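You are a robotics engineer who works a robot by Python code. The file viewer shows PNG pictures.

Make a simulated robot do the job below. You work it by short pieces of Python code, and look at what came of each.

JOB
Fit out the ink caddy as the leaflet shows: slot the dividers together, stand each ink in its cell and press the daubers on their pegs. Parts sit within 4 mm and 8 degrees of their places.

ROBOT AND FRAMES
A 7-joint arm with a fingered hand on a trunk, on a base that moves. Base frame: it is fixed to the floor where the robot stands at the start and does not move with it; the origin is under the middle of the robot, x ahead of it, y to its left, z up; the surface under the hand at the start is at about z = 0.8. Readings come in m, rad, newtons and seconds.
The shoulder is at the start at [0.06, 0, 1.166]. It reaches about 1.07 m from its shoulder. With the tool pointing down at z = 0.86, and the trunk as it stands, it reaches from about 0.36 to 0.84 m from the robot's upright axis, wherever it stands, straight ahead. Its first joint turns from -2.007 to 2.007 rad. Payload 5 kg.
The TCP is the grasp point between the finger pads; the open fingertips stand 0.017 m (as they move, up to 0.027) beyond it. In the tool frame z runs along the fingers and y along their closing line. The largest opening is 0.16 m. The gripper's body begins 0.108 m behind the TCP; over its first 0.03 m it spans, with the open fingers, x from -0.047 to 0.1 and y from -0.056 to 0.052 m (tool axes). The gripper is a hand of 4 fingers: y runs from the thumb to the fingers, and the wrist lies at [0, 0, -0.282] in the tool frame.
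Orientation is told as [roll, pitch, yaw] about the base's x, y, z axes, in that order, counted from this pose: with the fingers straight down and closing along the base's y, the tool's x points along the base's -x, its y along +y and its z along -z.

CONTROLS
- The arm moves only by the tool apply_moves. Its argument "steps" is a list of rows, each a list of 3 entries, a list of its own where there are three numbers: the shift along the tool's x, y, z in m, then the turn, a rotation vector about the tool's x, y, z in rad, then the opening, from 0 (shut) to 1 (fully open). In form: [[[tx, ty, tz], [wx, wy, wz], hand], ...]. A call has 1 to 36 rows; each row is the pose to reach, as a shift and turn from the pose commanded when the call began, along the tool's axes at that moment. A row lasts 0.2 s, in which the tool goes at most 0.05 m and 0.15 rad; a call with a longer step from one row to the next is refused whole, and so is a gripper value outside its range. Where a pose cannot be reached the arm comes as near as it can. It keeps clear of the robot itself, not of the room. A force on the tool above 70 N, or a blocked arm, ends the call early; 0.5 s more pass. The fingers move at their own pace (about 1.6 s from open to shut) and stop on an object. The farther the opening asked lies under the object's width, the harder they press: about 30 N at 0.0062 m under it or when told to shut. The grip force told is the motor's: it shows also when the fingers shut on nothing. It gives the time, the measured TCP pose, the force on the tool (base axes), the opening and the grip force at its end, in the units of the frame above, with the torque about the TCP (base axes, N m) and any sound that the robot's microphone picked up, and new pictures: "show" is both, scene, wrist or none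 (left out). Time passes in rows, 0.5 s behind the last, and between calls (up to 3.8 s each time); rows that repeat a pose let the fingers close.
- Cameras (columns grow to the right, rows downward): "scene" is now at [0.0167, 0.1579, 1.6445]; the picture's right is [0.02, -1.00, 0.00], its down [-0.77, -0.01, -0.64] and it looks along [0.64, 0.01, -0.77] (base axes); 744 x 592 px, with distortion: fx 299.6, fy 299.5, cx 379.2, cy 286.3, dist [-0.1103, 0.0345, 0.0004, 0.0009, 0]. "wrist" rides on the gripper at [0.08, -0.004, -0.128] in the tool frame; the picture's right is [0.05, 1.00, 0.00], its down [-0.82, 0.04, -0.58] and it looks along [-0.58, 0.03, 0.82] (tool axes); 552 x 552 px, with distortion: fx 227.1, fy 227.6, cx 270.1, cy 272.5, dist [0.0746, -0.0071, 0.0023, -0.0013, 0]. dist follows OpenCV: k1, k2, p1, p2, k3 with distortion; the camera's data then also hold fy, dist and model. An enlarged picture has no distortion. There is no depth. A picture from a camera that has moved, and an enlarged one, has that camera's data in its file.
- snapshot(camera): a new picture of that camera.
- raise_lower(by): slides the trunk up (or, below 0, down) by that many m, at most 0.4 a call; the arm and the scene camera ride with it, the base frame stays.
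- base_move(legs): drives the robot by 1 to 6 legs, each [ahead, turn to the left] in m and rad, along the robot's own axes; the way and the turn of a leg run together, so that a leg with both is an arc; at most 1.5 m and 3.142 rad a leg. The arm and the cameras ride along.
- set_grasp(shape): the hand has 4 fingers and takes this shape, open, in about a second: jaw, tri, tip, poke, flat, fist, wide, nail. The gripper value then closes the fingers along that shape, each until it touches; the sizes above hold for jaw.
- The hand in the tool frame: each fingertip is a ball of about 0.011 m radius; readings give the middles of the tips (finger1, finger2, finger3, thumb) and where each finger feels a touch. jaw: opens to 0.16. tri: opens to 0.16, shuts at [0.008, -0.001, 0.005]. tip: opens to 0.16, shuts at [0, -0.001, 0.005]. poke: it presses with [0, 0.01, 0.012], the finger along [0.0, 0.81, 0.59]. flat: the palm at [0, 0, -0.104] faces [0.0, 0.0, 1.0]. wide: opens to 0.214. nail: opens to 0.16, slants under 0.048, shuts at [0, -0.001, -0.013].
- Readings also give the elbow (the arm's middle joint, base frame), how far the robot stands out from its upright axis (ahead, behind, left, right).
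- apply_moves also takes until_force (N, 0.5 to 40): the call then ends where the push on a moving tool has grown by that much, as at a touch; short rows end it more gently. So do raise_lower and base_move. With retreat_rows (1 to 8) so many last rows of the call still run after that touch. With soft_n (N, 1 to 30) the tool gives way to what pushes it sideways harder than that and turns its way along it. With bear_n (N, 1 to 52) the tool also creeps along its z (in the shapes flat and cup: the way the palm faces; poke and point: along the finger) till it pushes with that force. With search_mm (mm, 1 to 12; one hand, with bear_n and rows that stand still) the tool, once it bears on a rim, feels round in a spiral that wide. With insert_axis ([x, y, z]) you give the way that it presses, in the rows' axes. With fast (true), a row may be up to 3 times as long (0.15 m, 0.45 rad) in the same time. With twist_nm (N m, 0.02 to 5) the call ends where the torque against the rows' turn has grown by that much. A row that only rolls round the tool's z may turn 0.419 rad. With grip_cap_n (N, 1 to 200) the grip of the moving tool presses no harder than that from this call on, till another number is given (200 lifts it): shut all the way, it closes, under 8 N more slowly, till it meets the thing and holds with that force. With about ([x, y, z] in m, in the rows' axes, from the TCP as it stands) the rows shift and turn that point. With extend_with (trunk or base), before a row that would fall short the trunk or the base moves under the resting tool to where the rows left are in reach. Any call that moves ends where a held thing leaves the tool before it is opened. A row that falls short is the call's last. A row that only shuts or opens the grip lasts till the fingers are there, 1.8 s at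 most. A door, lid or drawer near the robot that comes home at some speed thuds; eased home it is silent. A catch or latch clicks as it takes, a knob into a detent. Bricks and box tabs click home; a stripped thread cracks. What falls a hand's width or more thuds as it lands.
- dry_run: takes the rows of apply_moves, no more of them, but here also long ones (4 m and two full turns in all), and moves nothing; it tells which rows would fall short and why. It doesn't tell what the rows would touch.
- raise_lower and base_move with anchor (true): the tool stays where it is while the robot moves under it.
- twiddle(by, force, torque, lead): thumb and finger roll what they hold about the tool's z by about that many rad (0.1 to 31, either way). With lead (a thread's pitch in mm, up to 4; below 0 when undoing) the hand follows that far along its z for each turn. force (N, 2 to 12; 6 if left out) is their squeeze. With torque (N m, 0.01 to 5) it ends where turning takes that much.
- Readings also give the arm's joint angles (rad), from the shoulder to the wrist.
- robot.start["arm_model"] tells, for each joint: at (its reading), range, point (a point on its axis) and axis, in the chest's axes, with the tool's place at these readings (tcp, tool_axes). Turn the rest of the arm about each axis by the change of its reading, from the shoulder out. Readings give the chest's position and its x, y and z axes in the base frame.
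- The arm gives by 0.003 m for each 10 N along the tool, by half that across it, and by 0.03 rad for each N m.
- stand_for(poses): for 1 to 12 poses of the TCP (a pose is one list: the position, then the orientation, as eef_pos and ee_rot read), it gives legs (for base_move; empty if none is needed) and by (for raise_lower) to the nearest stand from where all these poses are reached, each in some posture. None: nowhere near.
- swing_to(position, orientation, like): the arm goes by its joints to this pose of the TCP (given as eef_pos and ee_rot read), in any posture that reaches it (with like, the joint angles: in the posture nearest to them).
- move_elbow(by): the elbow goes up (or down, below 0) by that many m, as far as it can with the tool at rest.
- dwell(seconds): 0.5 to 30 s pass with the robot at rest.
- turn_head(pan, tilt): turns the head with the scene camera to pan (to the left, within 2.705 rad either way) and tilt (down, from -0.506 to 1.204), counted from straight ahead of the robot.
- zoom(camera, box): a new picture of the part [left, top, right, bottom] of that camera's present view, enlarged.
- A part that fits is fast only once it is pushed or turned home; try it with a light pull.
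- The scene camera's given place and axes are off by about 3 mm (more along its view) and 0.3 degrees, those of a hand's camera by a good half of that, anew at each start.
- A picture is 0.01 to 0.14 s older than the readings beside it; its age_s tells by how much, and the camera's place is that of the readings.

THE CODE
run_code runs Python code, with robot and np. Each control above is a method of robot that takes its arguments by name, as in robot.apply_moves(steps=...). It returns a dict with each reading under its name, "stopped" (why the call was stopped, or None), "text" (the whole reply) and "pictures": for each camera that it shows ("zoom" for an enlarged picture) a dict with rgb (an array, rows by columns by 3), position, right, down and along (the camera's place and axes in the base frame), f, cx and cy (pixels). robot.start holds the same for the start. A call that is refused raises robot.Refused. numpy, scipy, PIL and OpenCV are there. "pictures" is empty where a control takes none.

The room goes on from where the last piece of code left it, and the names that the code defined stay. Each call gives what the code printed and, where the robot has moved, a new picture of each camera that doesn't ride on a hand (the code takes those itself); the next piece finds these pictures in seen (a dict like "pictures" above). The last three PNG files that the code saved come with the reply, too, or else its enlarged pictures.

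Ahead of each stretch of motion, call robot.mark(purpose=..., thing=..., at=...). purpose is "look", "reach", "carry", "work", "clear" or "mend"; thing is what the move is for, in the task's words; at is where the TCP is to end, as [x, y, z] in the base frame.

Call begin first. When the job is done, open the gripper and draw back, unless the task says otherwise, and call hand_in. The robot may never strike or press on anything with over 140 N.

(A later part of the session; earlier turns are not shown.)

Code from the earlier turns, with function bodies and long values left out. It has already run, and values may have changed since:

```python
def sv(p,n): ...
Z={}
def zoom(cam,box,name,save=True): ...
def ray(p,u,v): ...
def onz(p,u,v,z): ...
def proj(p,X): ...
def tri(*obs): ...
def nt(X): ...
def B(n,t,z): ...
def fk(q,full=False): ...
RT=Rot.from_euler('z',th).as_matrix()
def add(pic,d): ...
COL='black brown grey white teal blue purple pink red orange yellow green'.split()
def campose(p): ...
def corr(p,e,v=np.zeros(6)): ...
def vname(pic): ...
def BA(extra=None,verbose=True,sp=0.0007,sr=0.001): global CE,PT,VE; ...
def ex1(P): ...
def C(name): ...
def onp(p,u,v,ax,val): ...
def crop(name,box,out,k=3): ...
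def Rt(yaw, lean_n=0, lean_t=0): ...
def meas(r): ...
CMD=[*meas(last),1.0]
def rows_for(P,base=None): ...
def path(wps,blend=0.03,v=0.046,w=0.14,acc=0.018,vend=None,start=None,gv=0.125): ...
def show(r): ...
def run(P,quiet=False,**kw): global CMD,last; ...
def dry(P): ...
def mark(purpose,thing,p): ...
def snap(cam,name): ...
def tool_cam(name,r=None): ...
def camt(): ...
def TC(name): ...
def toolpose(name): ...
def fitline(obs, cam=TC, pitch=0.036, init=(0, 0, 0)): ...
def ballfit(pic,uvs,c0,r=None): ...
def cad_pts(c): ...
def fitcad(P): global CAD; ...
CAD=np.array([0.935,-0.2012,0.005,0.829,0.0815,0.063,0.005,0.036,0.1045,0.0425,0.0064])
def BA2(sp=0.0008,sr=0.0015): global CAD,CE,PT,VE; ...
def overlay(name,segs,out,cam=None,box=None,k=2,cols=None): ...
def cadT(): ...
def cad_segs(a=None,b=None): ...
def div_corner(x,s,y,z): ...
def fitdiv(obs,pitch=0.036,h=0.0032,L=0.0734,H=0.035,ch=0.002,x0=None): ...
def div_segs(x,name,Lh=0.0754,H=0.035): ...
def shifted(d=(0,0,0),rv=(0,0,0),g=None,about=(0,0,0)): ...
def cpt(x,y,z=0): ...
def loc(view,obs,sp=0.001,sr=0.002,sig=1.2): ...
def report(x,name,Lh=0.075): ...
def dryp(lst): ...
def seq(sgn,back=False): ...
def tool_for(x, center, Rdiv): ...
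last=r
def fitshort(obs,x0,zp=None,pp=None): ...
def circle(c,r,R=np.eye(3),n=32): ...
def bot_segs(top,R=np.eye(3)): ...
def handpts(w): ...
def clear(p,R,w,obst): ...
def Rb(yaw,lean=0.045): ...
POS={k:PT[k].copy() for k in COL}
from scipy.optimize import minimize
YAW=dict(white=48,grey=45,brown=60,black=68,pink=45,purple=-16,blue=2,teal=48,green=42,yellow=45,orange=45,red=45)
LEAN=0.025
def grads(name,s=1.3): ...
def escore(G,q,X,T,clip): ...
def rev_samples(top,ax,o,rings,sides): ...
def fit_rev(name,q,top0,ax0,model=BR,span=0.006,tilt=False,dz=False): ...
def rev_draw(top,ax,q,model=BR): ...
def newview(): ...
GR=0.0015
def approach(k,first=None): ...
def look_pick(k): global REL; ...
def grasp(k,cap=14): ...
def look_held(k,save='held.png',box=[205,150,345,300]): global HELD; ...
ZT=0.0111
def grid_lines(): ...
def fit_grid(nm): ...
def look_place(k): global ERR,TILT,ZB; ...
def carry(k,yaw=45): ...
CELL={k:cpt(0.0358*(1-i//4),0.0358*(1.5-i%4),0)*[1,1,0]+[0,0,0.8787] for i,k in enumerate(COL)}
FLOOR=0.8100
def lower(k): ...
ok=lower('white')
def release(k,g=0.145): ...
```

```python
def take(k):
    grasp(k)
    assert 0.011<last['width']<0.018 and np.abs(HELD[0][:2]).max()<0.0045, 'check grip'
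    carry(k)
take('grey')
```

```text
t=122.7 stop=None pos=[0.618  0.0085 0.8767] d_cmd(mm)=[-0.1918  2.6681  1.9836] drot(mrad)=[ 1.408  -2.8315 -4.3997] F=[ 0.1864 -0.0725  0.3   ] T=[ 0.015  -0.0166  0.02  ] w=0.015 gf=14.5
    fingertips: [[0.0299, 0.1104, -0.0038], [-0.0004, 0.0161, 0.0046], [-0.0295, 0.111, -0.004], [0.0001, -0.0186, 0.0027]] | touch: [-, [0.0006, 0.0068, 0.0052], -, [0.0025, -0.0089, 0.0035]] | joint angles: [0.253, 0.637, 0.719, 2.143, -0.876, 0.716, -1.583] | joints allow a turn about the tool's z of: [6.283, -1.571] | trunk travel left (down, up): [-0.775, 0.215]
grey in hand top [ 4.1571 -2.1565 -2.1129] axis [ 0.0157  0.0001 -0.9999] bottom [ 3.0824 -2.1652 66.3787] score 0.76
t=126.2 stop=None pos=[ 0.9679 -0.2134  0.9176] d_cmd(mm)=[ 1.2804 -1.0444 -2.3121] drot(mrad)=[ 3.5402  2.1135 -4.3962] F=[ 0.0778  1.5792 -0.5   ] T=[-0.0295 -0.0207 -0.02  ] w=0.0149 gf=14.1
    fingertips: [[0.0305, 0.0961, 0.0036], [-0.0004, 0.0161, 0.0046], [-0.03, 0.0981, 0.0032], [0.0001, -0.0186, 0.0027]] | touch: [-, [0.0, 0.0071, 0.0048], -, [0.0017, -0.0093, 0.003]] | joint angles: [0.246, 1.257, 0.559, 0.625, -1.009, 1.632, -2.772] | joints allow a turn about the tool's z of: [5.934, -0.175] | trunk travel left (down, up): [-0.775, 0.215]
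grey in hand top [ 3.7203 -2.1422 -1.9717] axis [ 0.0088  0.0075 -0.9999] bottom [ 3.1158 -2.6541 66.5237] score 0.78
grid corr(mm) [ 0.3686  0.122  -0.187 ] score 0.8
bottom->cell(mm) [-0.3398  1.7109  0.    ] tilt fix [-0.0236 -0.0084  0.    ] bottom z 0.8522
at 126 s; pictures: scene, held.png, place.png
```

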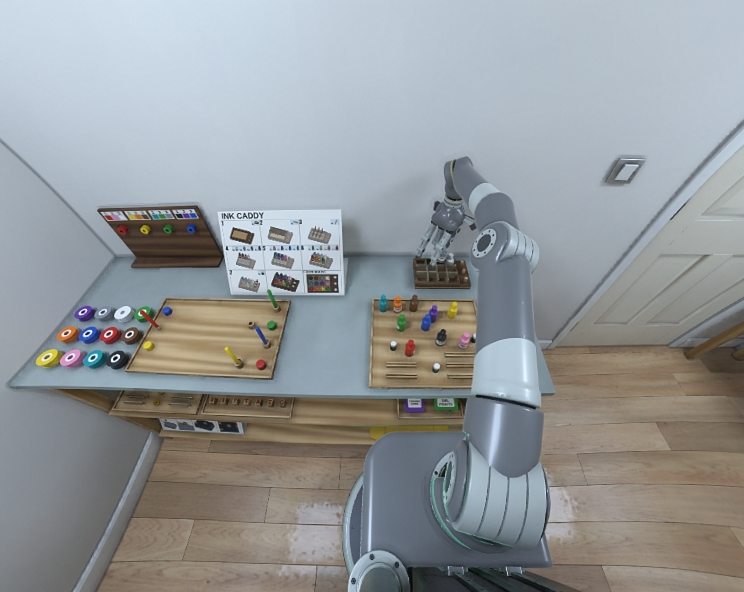

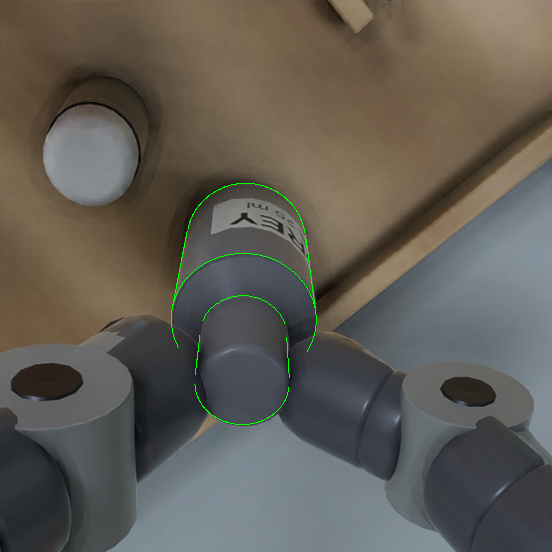

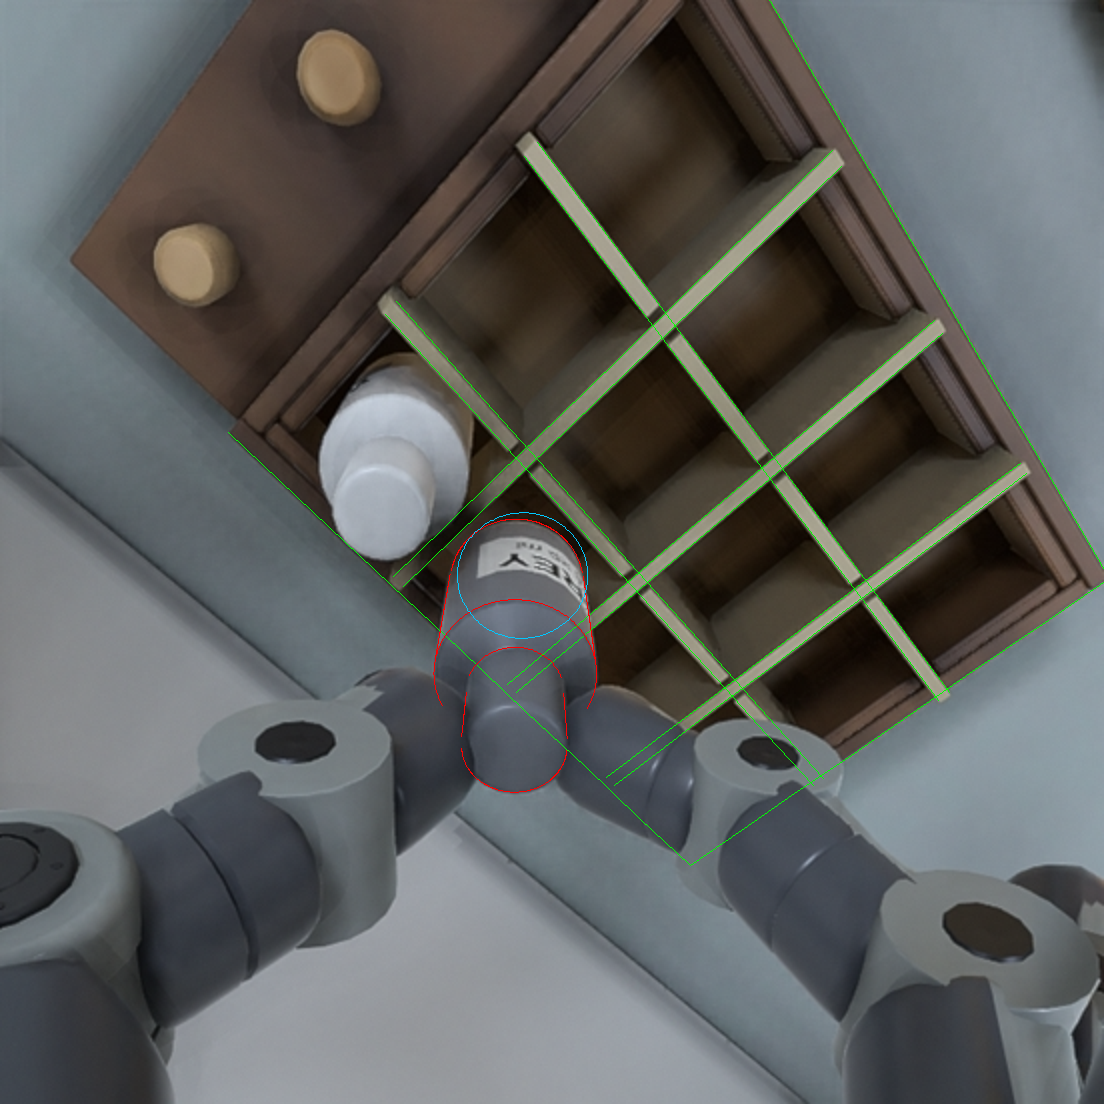

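```python
def grasp(k,cap=14):
    d=REL*[0.65,0.65,1]; g=shifted(d+[0,0,-GR]); mark('reach',k+' ink',g[0])
    P=[shifted(d*[u,u,0]+[0,0,(d[2]-GR)*w]) for u,w in ((0.7,0.15),(1,0.45),(1,0.78),(1,0.96),(1,1))]+[(g[0],g[1],0.0)]
    r=run(P,grip_cap_n=cap); return look_held(k)
def put(k,nxt):
    ok=lower(k)
    if not ok: zoom('wrist',[160,110,390,340],'w_chk'); print('NOT SEATED'); return
    release(k)
    if nxt: approach(nxt)
    zoom('scene',[405,240,480,296],'s_c')
put('grey','brown')
```

```text
t=129.4 stop=stopped in row 13: the force on the tool changed by as much as was asked; the commanded pose now lies on the row's line, as far along as the tool got pos=[ 0.9668 -0.2113  0.8797] d_cmd(mm)=[0. 0. 0.] drot(mrad)=[0. 0. 0.] F=[-0.3365  0.2382  0.4   ] T=[0.0129 0.0057 0.02  ] w=0.015 gf=13.9
    fingertips: [[0.0305, 0.0961, 0.0036], [-0.0004, 0.0161, 0.0046], [-0.03, 0.0981, 0.0032], [0.0001, -0.0186, 0.0027]] | touch: [-, [0.0014, 0.0071, 0.0044], -, [0.0021, -0.0089, 0.0039]] | joint angles: [0.248, 1.297, 0.557, 0.649, -0.991, 1.552, -2.724] | joints allow a turn about the tool's z of: [5.934, -0.175] | trunk travel left (down, up): [-0.775, 0.215] | stopped in row 13: the force on the tool changed by as much as was asked; the commanded pose now lies on the row's line, as far along as the tool got
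went 37.9 of 42.2
NOT SEATED
at 129 s; pictures: scene, w_chk.png
```

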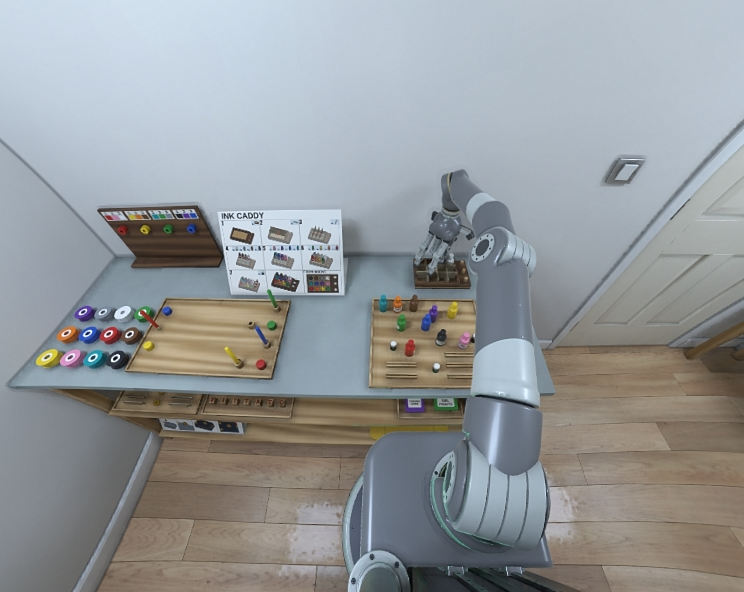

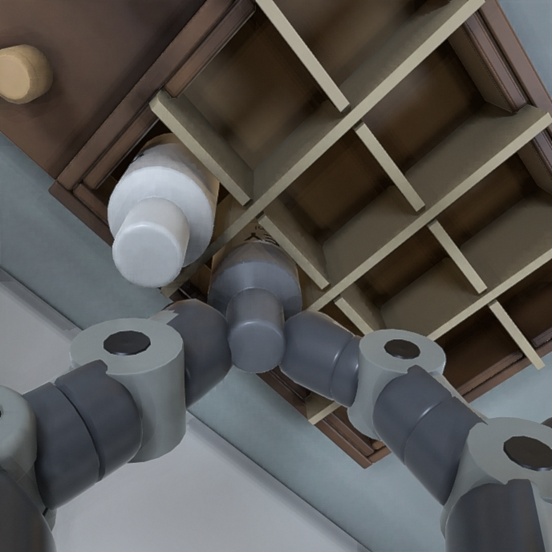

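```python
def fkpos(r):
    q=fk(r['joint angles']); ch=np.array(r['chest position']); A=np.array(r['chest axes']).T; return RT.T@(ch+A@q[0])
nm=look_held('grey',None); n2=vname(nm)+'_g'; zoom('wrist',[140,70,410,340],n2,save=False); fit_grid(n2)
tp,tR=toolpose(nm); print(tp,fkpos(last),'cap top',tp+tR@HELD[0],CELL['grey'])
top,ax,s=fit_rev(n2,C(n2),CELL['white'],[0,0,1],dz=True); print('white top',top,s,CELL['white'])
```

```text
grey in hand top [ 3.6212 -1.9784 -1.8692] axis [ 0.0304  0.013  -0.9995] bottom [ 1.5418 -2.8691 66.5934] score 0.64
grid corr(mm) [ 0.2804 -0.894  -0.8202] score 0.73
[ 0.9656 -0.2109  0.879 ] [ 0.9678 -0.2108  0.8802] cap top [ 0.9644 -0.2149  0.8808] [ 0.9648 -0.2149  0.8787]
white top [ 0.9663 -0.2505  0.8793] 0.9165031738522692 [ 0.965  -0.2507  0.8787]
at 129 s; pictures: 290_zoom.png, 291_zoom.png
```

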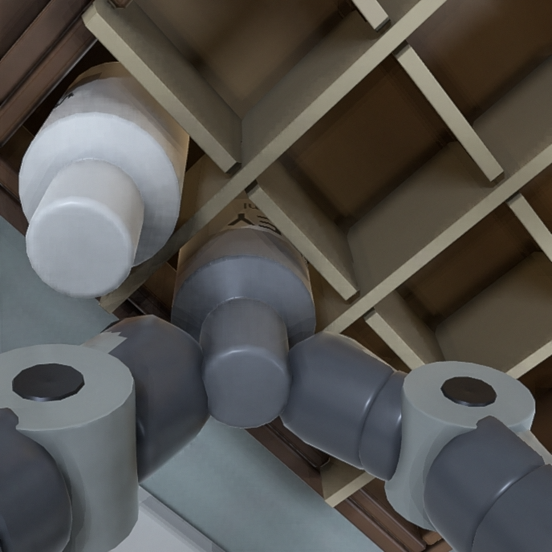

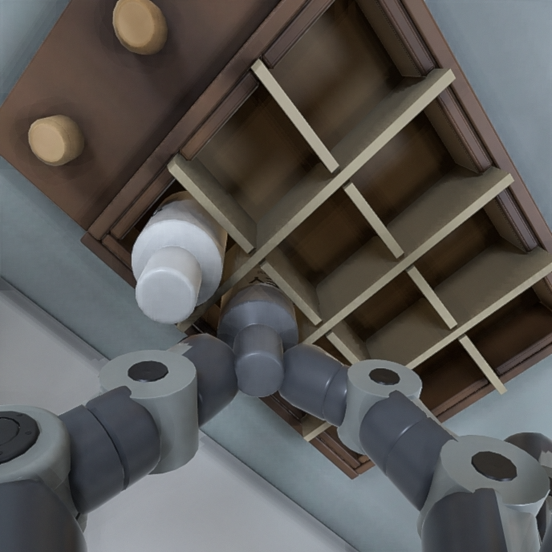

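```python
def lower(k):
    D=ZB-FLOOR; mark('carry',k+' ink',CMD[0]+ERR-[0,0,D])
    zs=[(0.7,0.001),(1,0.004)]+[(1,z) for z in np.linspace(0.004,D-0.003,9)[1:]]+[(1,D-0.001),(1,D+0.0005),(1,D+0.002),(1,D+0.0035)]
    r=run([shifted(ERR*u-[0,0,z]) for u,z in zs],until_force=3)
    z=(meas(r)[0][2]+fkpos(r)[2])/2-HELD[0][2]; print('cap top z',round(z,4)); return z<0.8835
release('grey'); approach('brown'); zoom('scene',[405,240,480,296],'s_c')
```

```text
released 0.0233 0.0 None
t=133.3 stop=None pos=[ 0.7714 -0.1045  0.8997] d_cmd(mm)=[-0.1397  1.0314 -0.3621] drot(mrad)=[3.3645 3.8315 0.8049] F=[ 0.3003 -0.3314 -1.3   ] T=[-0.0057  0.0129  0.01  ] w=0.0266 gf=0.1
    fingertips: [[0.0299, 0.1251, -0.015], [-0.0001, 0.0246, 0.0059], [-0.0306, 0.1238, -0.0148], [0.0005, -0.0259, 0.0034]] | joint angles: [0.428, 0.806, 0.702, 1.714, -0.901, 1.031, -2.356] | joints allow a turn about the tool's z of: [6.283, -0.698] | trunk travel left (down, up): [-0.775, 0.215]
brown seen-map(mm) [ 1.0658 -1.2644  0.    ] score 0.8 rel [  1.2242  -1.7793 -23.9794]
at 133 s; pictures: scene, pick.png, s_c.png
```

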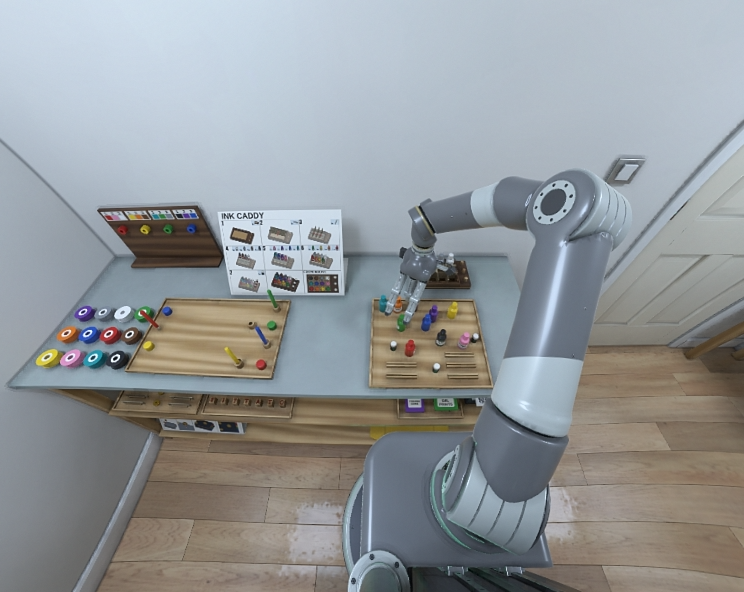

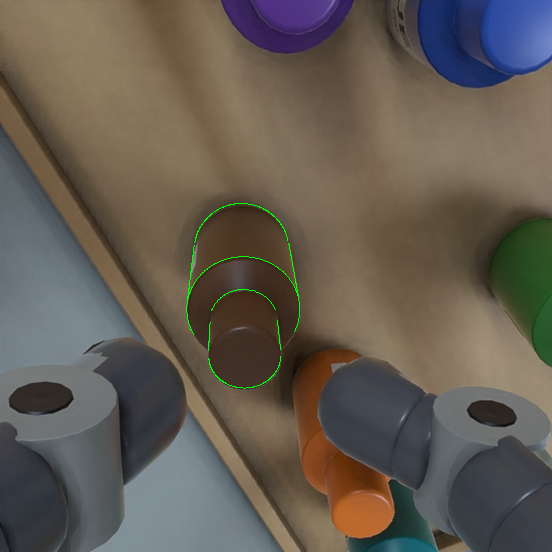

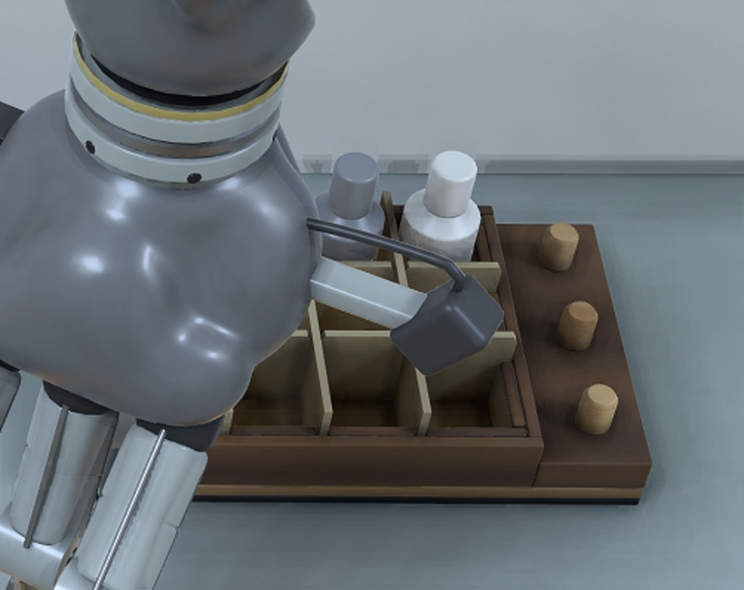

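```python
take('brown')
```

```text
t=135.6 stop=None pos=[ 0.7719 -0.1073  0.8747] d_cmd(mm)=[-0.4076 -0.5926  0.1173] drot(mrad)=[3.3645 3.8315 0.8049] F=[ 0.1139 -0.2589 -0.4   ] T=[ 0.0021 -0.0223  0.01  ] w=0.0118 gf=13.7
    fingertips: [[0.0302, 0.1182, -0.0105], [0.0003, 0.0168, 0.0062], [-0.0305, 0.1185, -0.0106], [0.0, -0.0184, 0.0037]] | touch: [-, [-0.0013, 0.0084, 0.0068], -, [-0.0011, -0.008, 0.005]] | joint angles: [0.414, 0.85, 0.674, 1.716, -0.918, 0.981, -2.323] | joints allow a turn about the tool's z of: [6.283, -0.698] | trunk travel left (down, up): [-0.775, 0.215]
brown in hand top [-3.3299  0.2514 -0.7664] axis [-0.0112  0.0457 -0.9989] bottom [-2.5637 -2.8818 67.6576] score 0.68
t=138.3 stop=None pos=[ 0.962  -0.1766  0.9204] d_cmd(mm)=[ 0.1559  3.4901 -0.8085] drot(mrad)=[-1.4161  1.4124  2.6018] F=[-0.3935  0.3677 -0.9   ] T=[-0.0388 -0.0171 -0.03  ] w=0.012 gf=13.4
    fingertips: [[0.0304, 0.095, 0.0036], [-0.0001, 0.0164, 0.0054], [-0.03, 0.0993, 0.003], [0.0, -0.0169, 0.0044]] | touch: [-, [-0.0011, 0.0091, 0.0045], -, [-0.0002, -0.0074, 0.0043]] | joint angles: [0.209, 1.218, 0.541, 0.696, -0.974, 1.592, -2.7] | joints allow a turn about the tool's z of: [5.934, -0.349] | trunk travel left (down, up): [-0.775, 0.215]
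brown in hand top [-3.069   0.5484 -2.2305] axis [-0.0192  0.0617 -0.9979] bottom [-1.7515 -3.6767 66.1264] score 0.76
grid corr(mm) [ 0.7908  0.304  -0.9797] score 0.84
bottom->cell(mm) [ 0.3322 -1.5985  0.    ] tilt fix [ 0.0386  0.0077 -0.    ] bottom z 0.8547
at 138 s; pictures: scene, held.png, place.png
```

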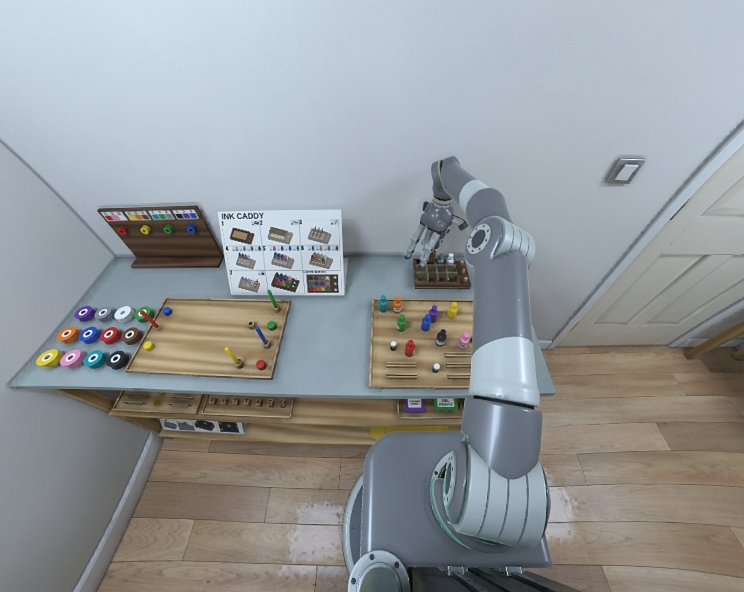

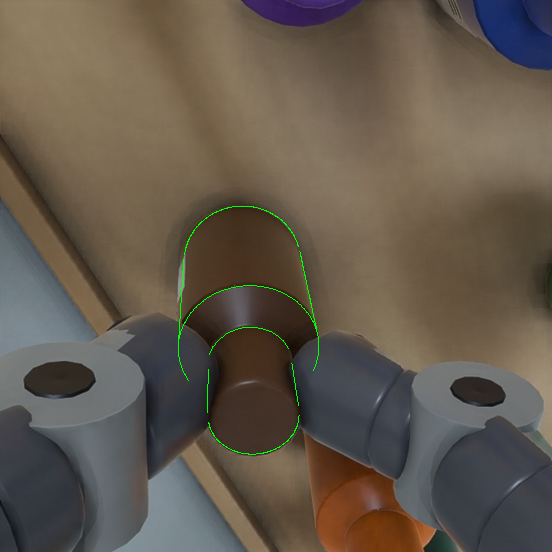

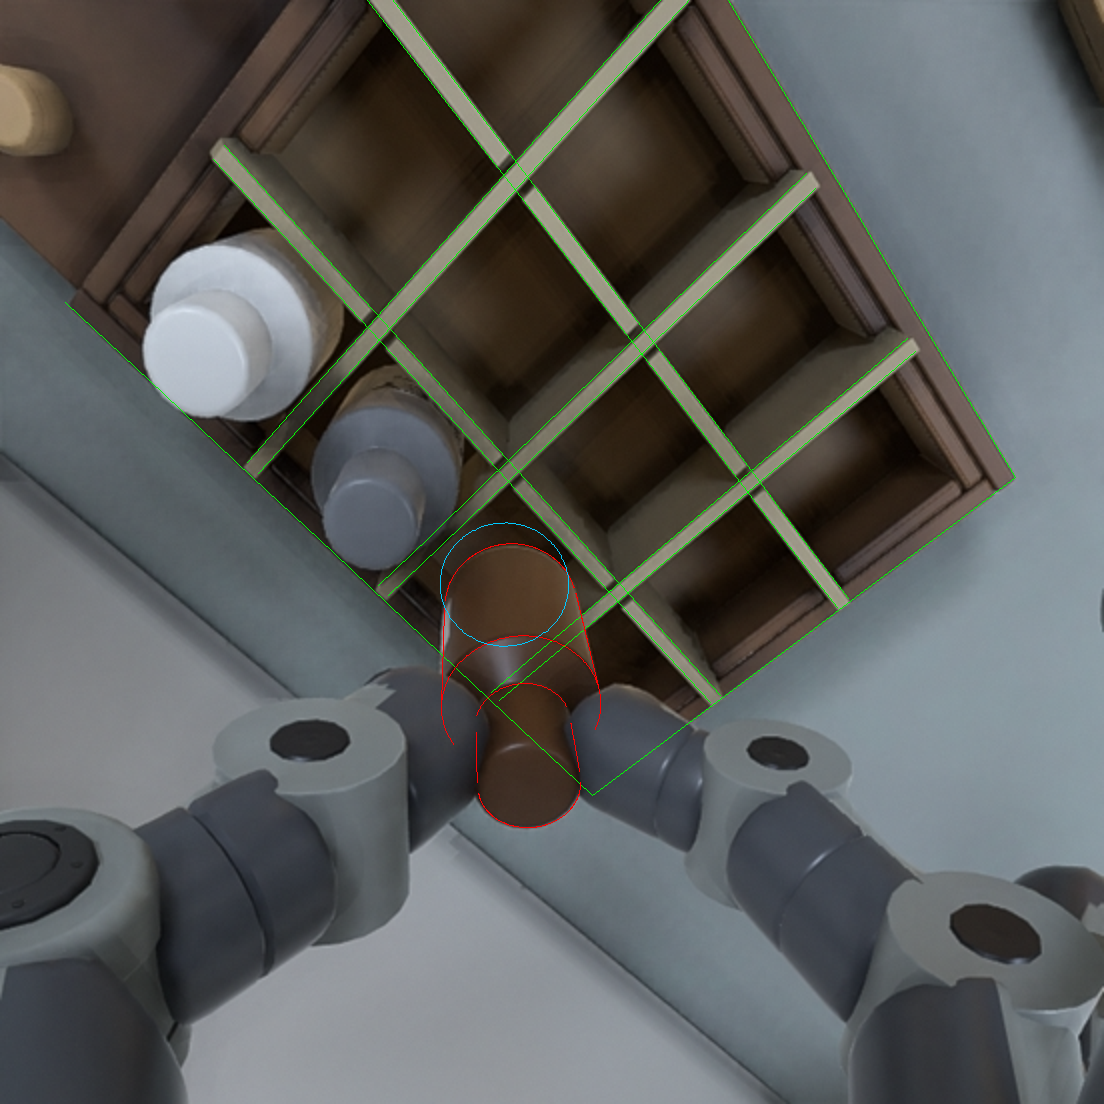

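```python
def scene_check(k):
    u=proj(C('s2_full'),POS[k]-[0,0,0.03])[0]; nm='s99_k'
    zoom('scene',[int(u[0]-35),int(u[1]-28),int(u[0]+35),int(u[1]+28)],nm,save=False)
    top,ax,s=fit_rev(nm,C(nm),POS[k],[0,0,1],span=0.008); d=top-POS[k]
    print('scene check',k,d*1000,round(s,2)); return np.linalg.norm(d)<0.003 and s>0.45
def approach(k):
    if not scene_check(k): sv(Z['s99_k'],'chk.png'); print('CHECK',k); return
    Rk=Rb(np.radians(YAW[k]),LEAN); h=POS[k]+[0.0005,-0.0003,-GR]; p0=CMD[0].copy(); Rn=CMD[1].copy(); g0=CMD[2]
    mark('reach',k+' ink',h)
    P=path([(p0+[0,0,0.022],Rn,g0,0.02),(np.r_[p0[:2],0.945],Rn,g0),(np.r_[h[:2],0.945],Rk,0.18),(h+[0,0,0.025],Rk,0.18,0.03),(h,Rk,0.18,0.012)],blend=0.028,w=0.145)
    r=run(P); look_pick(k)
def look_pick(k):
    global REL
    v=newview(); nm=v+'_a'; zoom('wrist',[205,150,345,300],nm,save=False)
    q=C(nm); top,ax,s=fit_rev(nm,q,POS[k],[0,0,1]); tp,tR=toolpose(nm)
    REL=top-tp; print(k,'seen-map(mm)',(top-POS[k])*1000,'score',round(s,2),'rel',REL*1000)
    overlay(nm,rev_draw(top,ax,q),'pick.png',k=1)
def grasp(k,cap=14):
    d=REL-[0,0,GR]; d[2]=0 if abs(d[2])<0.001 else d[2]*0.7
    g=shifted(d); mark('reach',k+' ink',g[0])
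    P=([g] if np.linalg.norm(d)>0.001 else [])+[(g[0],g[1],0.0)]
    r=run(P,grip_cap_n=cap); return look_held(k,None)
def lower(k):
    D=ZB-FLOOR; ax=np.array([-TILT[1],TILT[0],0]); E=ERR-0.014*ax; mark('carry',k+' ink',CMD[0]+E-[0,0,D])
    zs=[(0.7,0.001),(1,0.004)]+[(1,z) for z in np.linspace(0.004,D-0.003,9)[1:]]+[(1,D-0.001),(1,D+0.0005),(1,D+0.002),(1,D+0.0035)]
    r=run([shifted(E*u-[0,0,z]) for u,z in zs],until_force=3)
    z=(meas(r)[0][2]+fkpos(r)[2])/2-HELD[0][2]; print('cap top z',round(z,4)); return z<0.8835
print(np.cross([0.01,0.02,1],[0,0,1]))
put('brown','black')
```

```text
[ 0.02 -0.01  0.  ]
t=141.6 stop=stopped in row 14: the force on the tool changed by as much as was asked; the commanded pose now lies on the row's line, as far along as the tool got pos=[ 0.9619 -0.1815  0.878 ] d_cmd(mm)=[0. 0. 0.] drot(mrad)=[0. 0. 0.] F=[0.7872 1.196  0.6   ] T=[0.0036 0.0093 0.    ] w=0.0121 gf=13.8
    fingertips: [[0.0304, 0.095, 0.0036], [-0.0001, 0.0164, 0.0054], [-0.03, 0.0993, 0.003], [0.0, -0.0169, 0.0044]] | touch: [-, [-0.0015, 0.009, 0.005], -, [-0.0004, -0.008, 0.0042]] | joint angles: [0.22, 1.269, 0.538, 0.714, -0.958, 1.508, -2.667] | joints allow a turn about the tool's z of: [5.934, -0.349] | trunk travel left (down, up): [-0.776, 0.214] | stopped in row 14: the force on the tool changed by as much as was asked; the commanded pose now lies on the row's line, as far along as the tool got
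cap top z 0.8802
released 0.0204 0.0 None
scene check black [ 0.3787 -0.6594  0.    ] 0.93
t=146.0 stop=None pos=[ 0.6406 -0.1816  0.8742] d_cmd(mm)=[-1.2267  1.6111 -0.312 ] drot(mrad)=[ 7.0643  1.4476 -3.8119] F=[ 0.3986 -0.9062  0.2   ] T=[-0.0171  0.0388 -0.01  ] w=0.0272 gf=0.0
    fingertips: [[0.0304, 0.1245, -0.015], [-0.0009, 0.0254, 0.0068], [-0.0306, 0.1251, -0.0156], [0.0005, -0.0268, 0.0037]] | joint angles: [0.663, 0.621, 0.688, 2.157, -0.853, 0.712, -2.433] | joints allow a turn about the tool's z of: [6.283, -0.698] | trunk travel left (down, up): [-0.776, 0.214]
black seen-map(mm) [ 0.2608 -1.9424  0.    ] score 0.83 rel [ 1.6347 -1.5114  1.922 ]
at 146 s; pictures: scene, pick.png, s_c.png
```

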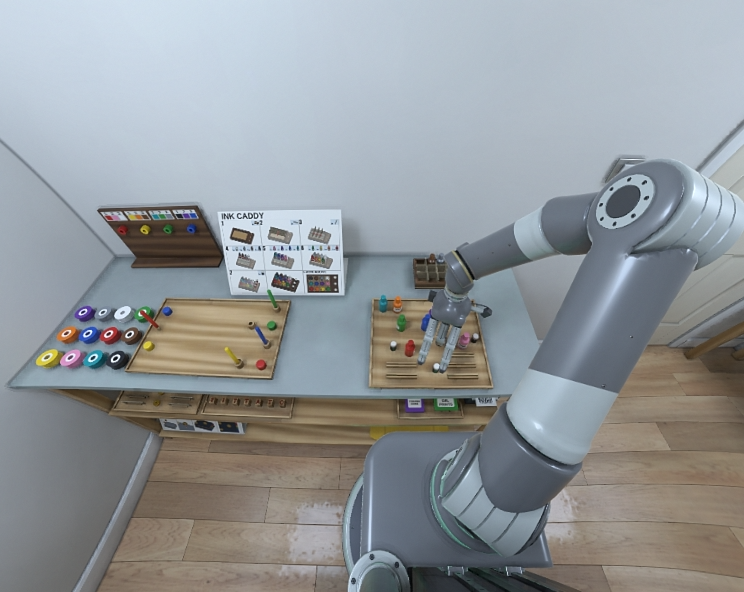

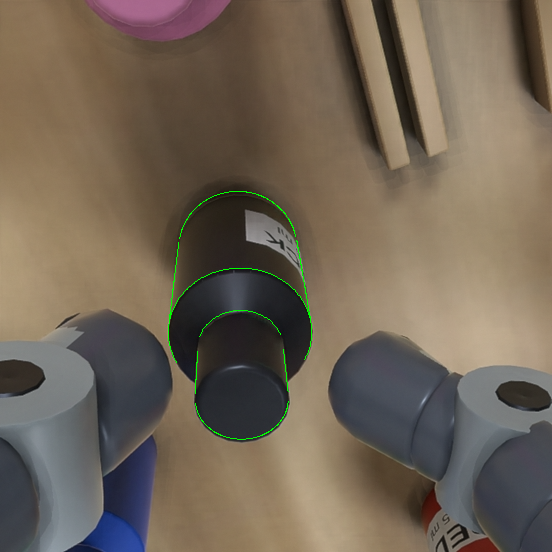

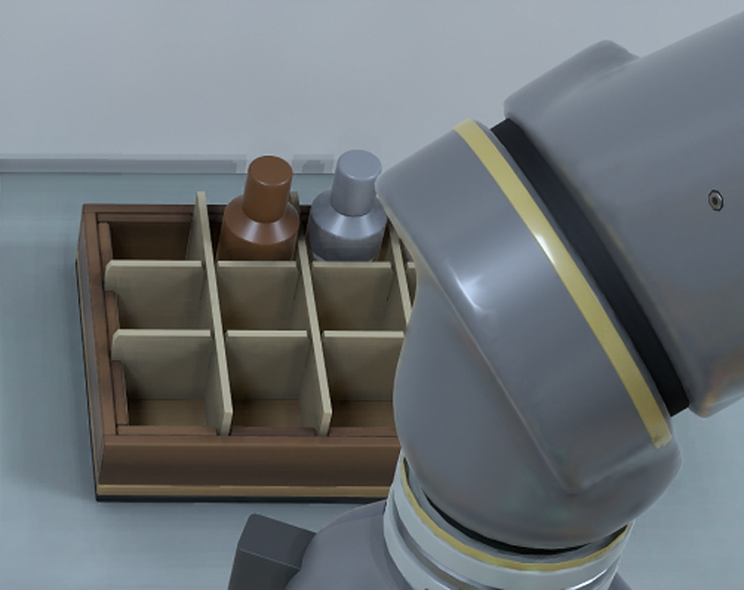

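```python
take('black')
```

```text
t=147.7 stop=None pos=[ 0.6419 -0.1838  0.8743] d_cmd(mm)=[-1.5775  0.9063 -0.212 ] drot(mrad)=[ 5.0073 -0.9629 -6.8214] F=[ 0.2226  0.0207 -0.3   ] T=[ 0.0337 -0.0238 -0.01  ] w=0.0125 gf=14.5
    fingertips: [[0.0299, 0.1099, -0.003], [0.0005, 0.0175, 0.0062], [-0.0296, 0.1092, -0.0035], [0.0005, -0.0183, 0.0031]] | touch: [-, [-0.0003, 0.009, 0.006], -, [-0.0018, -0.0088, 0.0041]] | joint angles: [0.663, 0.625, 0.684, 2.15, -0.855, 0.714, -2.435] | joints allow a turn about the tool's z of: [6.283, -0.698] | trunk travel left (down, up): [-0.776, 0.214]
black in hand top [-1.5899  0.5587 -1.4074] axis [-0.0284  0.0571 -0.998 ] bottom [ 0.3577 -3.3526 66.9531] score 0.74
t=150.8 stop=None pos=[ 0.9655 -0.1426  0.9184] d_cmd(mm)=[ 2.1284 -0.7593 -2.116 ] drot(mrad)=[4.9491 2.1228 0.6068] F=[ 0.9424  0.4918 -0.3   ] T=[-0.0036 -0.0093  0.04  ] w=0.0122 gf=13.2
    fingertips: [[0.0298, 0.0967, 0.0032], [0.0005, 0.0175, 0.0062], [-0.0302, 0.0951, 0.0041], [0.0003, -0.0168, 0.0043]] | touch: [-, [-0.0001, 0.0084, 0.0063], -, [-0.0015, -0.0083, 0.0041]] | joint angles: [0.161, 1.223, 0.531, 0.689, -0.958, 1.585, -2.658] | joints allow a turn about the tool's z of: [5.934, -0.349] | trunk travel left (down, up): [-0.776, 0.214]
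black in hand top [-1.4548  0.195  -1.9348] axis [-0.0154  0.0513 -0.9986] bottom [-0.397  -3.3187 66.4668] score 0.79
grid corr(mm) [ 0.4967 -0.4926 -0.3989] score 0.74
bottom->cell(mm) [-0.2114 -0.6694  0.    ] tilt fix [ 0.0226  0.0056 -0.    ] bottom z 0.8517
at 151 s; pictures: scene, place.png
```

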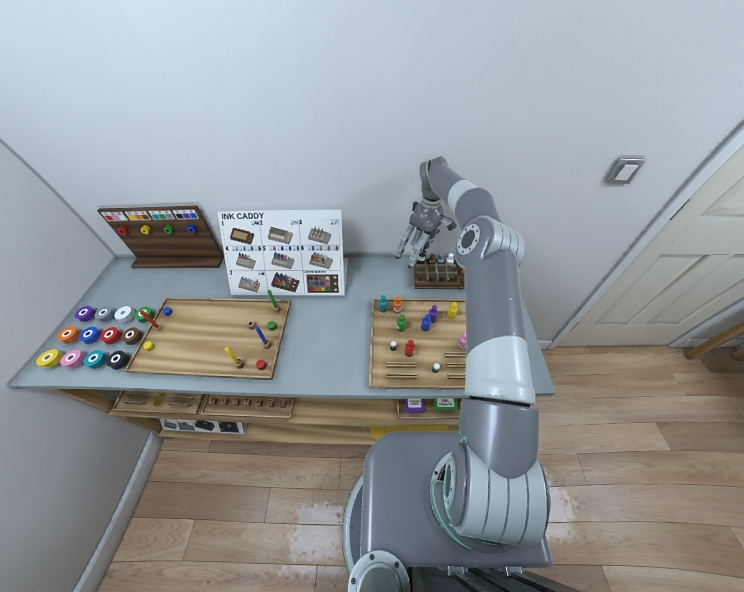

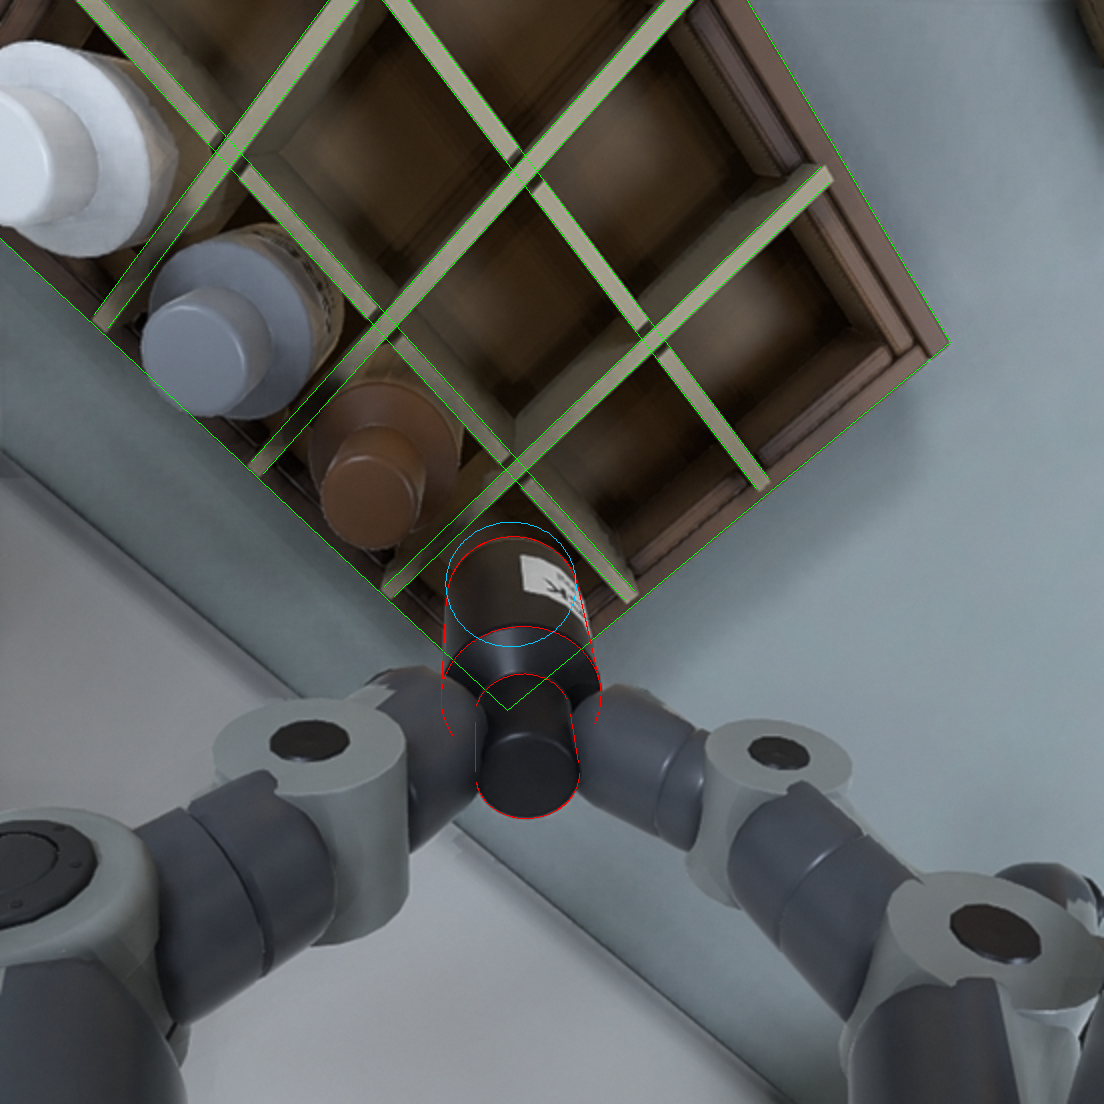

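```python
put('black','pink')
```

```text
t=154.3 stop=stopped in row 14: the force on the tool changed by as much as was asked; the commanded pose now lies on the row's line, as far along as the tool got pos=[ 0.9637 -0.1427  0.8781] d_cmd(mm)=[0. 0. 0.] drot(mrad)=[0. 0. 0.] F=[-0.8595  0.5489  1.3   ] T=[ 0.0021 -0.0223  0.02  ] w=0.0122 gf=14.1
    fingertips: [[0.0298, 0.0967, 0.0032], [0.0005, 0.0175, 0.0062], [-0.0302, 0.0951, 0.0041], [0.0003, -0.0168, 0.0043]] | touch: [-, [-0.0003, 0.0092, 0.0064], -, [-0.0008, -0.0083, 0.0035]] | joint angles: [0.169, 1.265, 0.531, 0.719, -0.942, 1.499, -2.616] | joints allow a turn about the tool's z of: [5.934, -0.349] | trunk travel left (down, up): [-0.776, 0.214] | stopped in row 14: the force on the tool changed by as much as was asked; the commanded pose now lies on the row's line, as far along as the tool got
cap top z 0.8802
released 0.0223 0.0 None
scene check pink [-0.5909  0.4081  0.    ] 0.51
t=159.1 stop=None pos=[ 0.6303 -0.25    0.8726] d_cmd(mm)=[-0.8494  2.4128 -2.1   ] drot(mrad)=[ 1.4052 -2.8329 -6.3997] F=[-0.2433  0.202  -0.1   ] T=[ 0.0021 -0.0223  0.    ] w=0.0281 gf=0.1
    fingertips: [[0.0301, 0.1223, -0.0119], [0.0001, 0.0254, 0.0074], [-0.0297, 0.124, -0.0145], [0.0003, -0.0268, 0.0037]] | joint angles: [0.75, 0.59, 0.595, 2.162, -0.752, 0.665, -2.25] | joints allow a turn about the tool's z of: [6.283, -1.047] | trunk travel left (down, up): [-0.776, 0.214]
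pink seen-map(mm) [ 0.1121 -0.5516  0.    ] score 0.77 rel [ 1.6613 -1.6556  3.2961]
at 159 s; pictures: scene, pick.png, s_c.png
```

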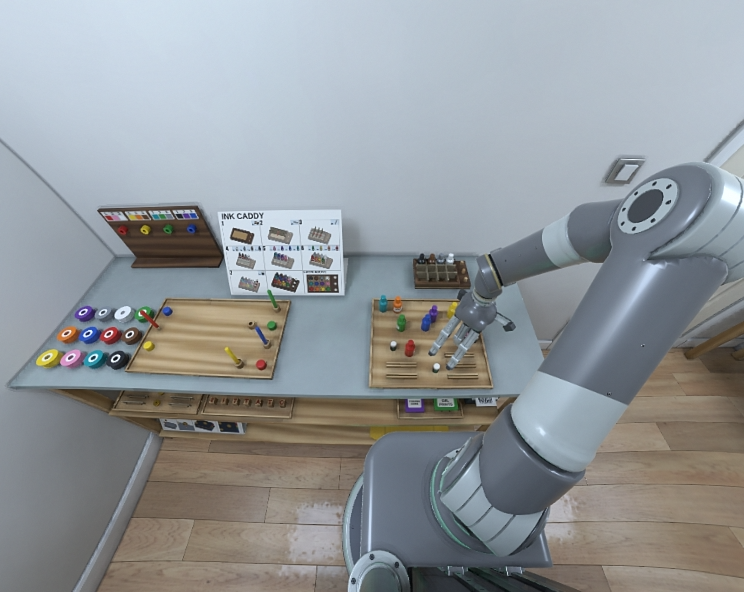

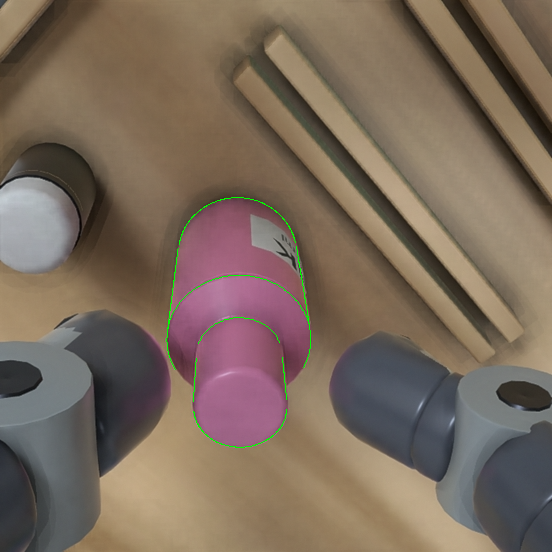

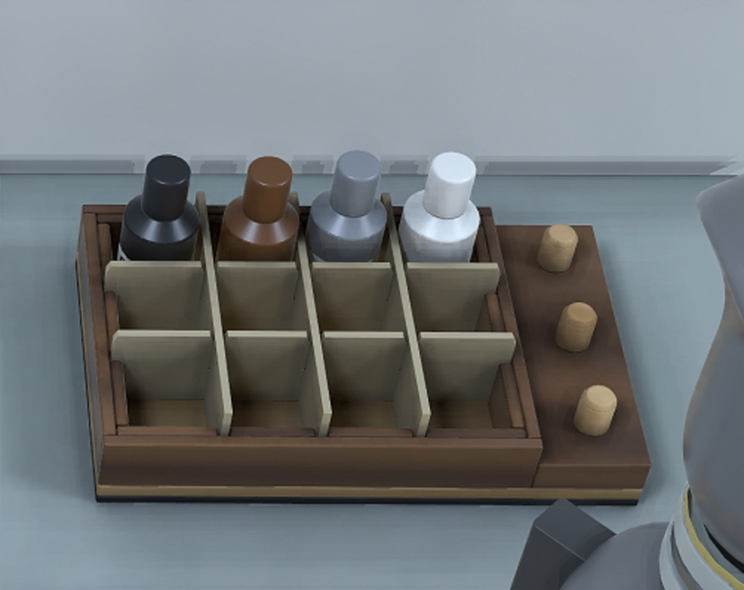

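```python
OFF=np.array([0.0018,-0.0016,0.0005])
def approach(k):
    if not scene_check(k): sv(Z['s99_k'],'chk.png'); print('CHECK',k); return
    Rk=Rb(np.radians(YAW[k]),LEAN); h=POS[k]+OFF-[0,0,GR]; p0=CMD[0].copy(); Rn=CMD[1].copy(); g0=CMD[2]
    mark('reach',k+' ink',h)
    P=path([(p0+[0,0,0.022],Rn,g0,0.02),(np.r_[p0[:2],0.945],Rn,g0),(np.r_[h[:2],0.945],Rk,0.18),(h+[0,0,0.025],Rk,0.18,0.03),(h,Rk,0.18,0.012)],blend=0.028,w=0.145)
    r=run(P); look_pick(k)
def take(k,yaw=45):
    grasp(k)
    assert 0.011<last['width']<0.018 and np.abs(HELD[0][:2]).max()<0.0045, 'check grip'
    carry(k,yaw)
take('pink',41)
```

```text
t=160.4 stop=None pos=[ 0.631  -0.2525  0.8733] d_cmd(mm)=[-1.8741  1.5675 -2.6573] drot(mrad)=[-0.0052 -1.4142 -7.3987] F=[-0.0518 -0.409   0.7   ] T=[0.0109 0.028  0.04  ] w=0.0132 gf=13.9
    fingertips: [[0.0302, 0.1157, -0.0069], [0.0002, 0.0152, 0.0059], [-0.0303, 0.1201, -0.0095], [0.0014, -0.0187, 0.0042]] | touch: [-, [-0.0015, 0.008, 0.0066], -, [-0.0001, -0.0086, 0.0045]] | joint angles: [0.752, 0.59, 0.595, 2.159, -0.75, 0.668, -2.253] | joints allow a turn about the tool's z of: [6.283, -0.873] | trunk travel left (down, up): [-0.776, 0.214]
pink in hand top [-0.6999 -1.1257 -2.2472] axis [-0.006   0.0315 -0.9995] bottom [-0.2904 -3.2816 66.2177] score 0.72
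t=163.5 stop=None pos=[ 0.9256 -0.2482  0.921 ] d_cmd(mm)=[-2.329   1.7631  1.221 ] drot(mrad)=[ 1.1136 -4.3313 -0.589 ] F=[-0.1915  0.611  -0.8   ] T=[-0.0166 -0.015   0.01  ] w=0.0131 gf=14.2
    fingertips: [[0.0299, 0.0956, 0.0048], [0.0002, 0.0152, 0.0059], [-0.0303, 0.0957, 0.0037], [0.0014, -0.0187, 0.0042]] | touch: [-, [-0.001, 0.0086, 0.0055], -, [-0.0002, -0.0088, 0.0042]] | joint angles: [0.379, 1.091, 0.546, 0.967, -0.908, 1.435, -2.608] | joints allow a turn about the tool's z of: [6.283, -0.349] | trunk travel left (down, up): [-0.776, 0.214]
pink in hand top [-1.4595 -1.1596 -1.7542] axis [-0.0209  0.0329 -0.9992] bottom [-0.0258 -3.4164 66.6936] score 0.77
grid corr(mm) [-0.4106 -0.2123 -0.6971] score 0.55
bottom->cell(mm) [ 3.1002 -1.3738  0.    ] tilt fix [ 0.0168 -0.0088  0.    ] bottom z 0.8545
at 163 s; pictures: scene, place.png
```

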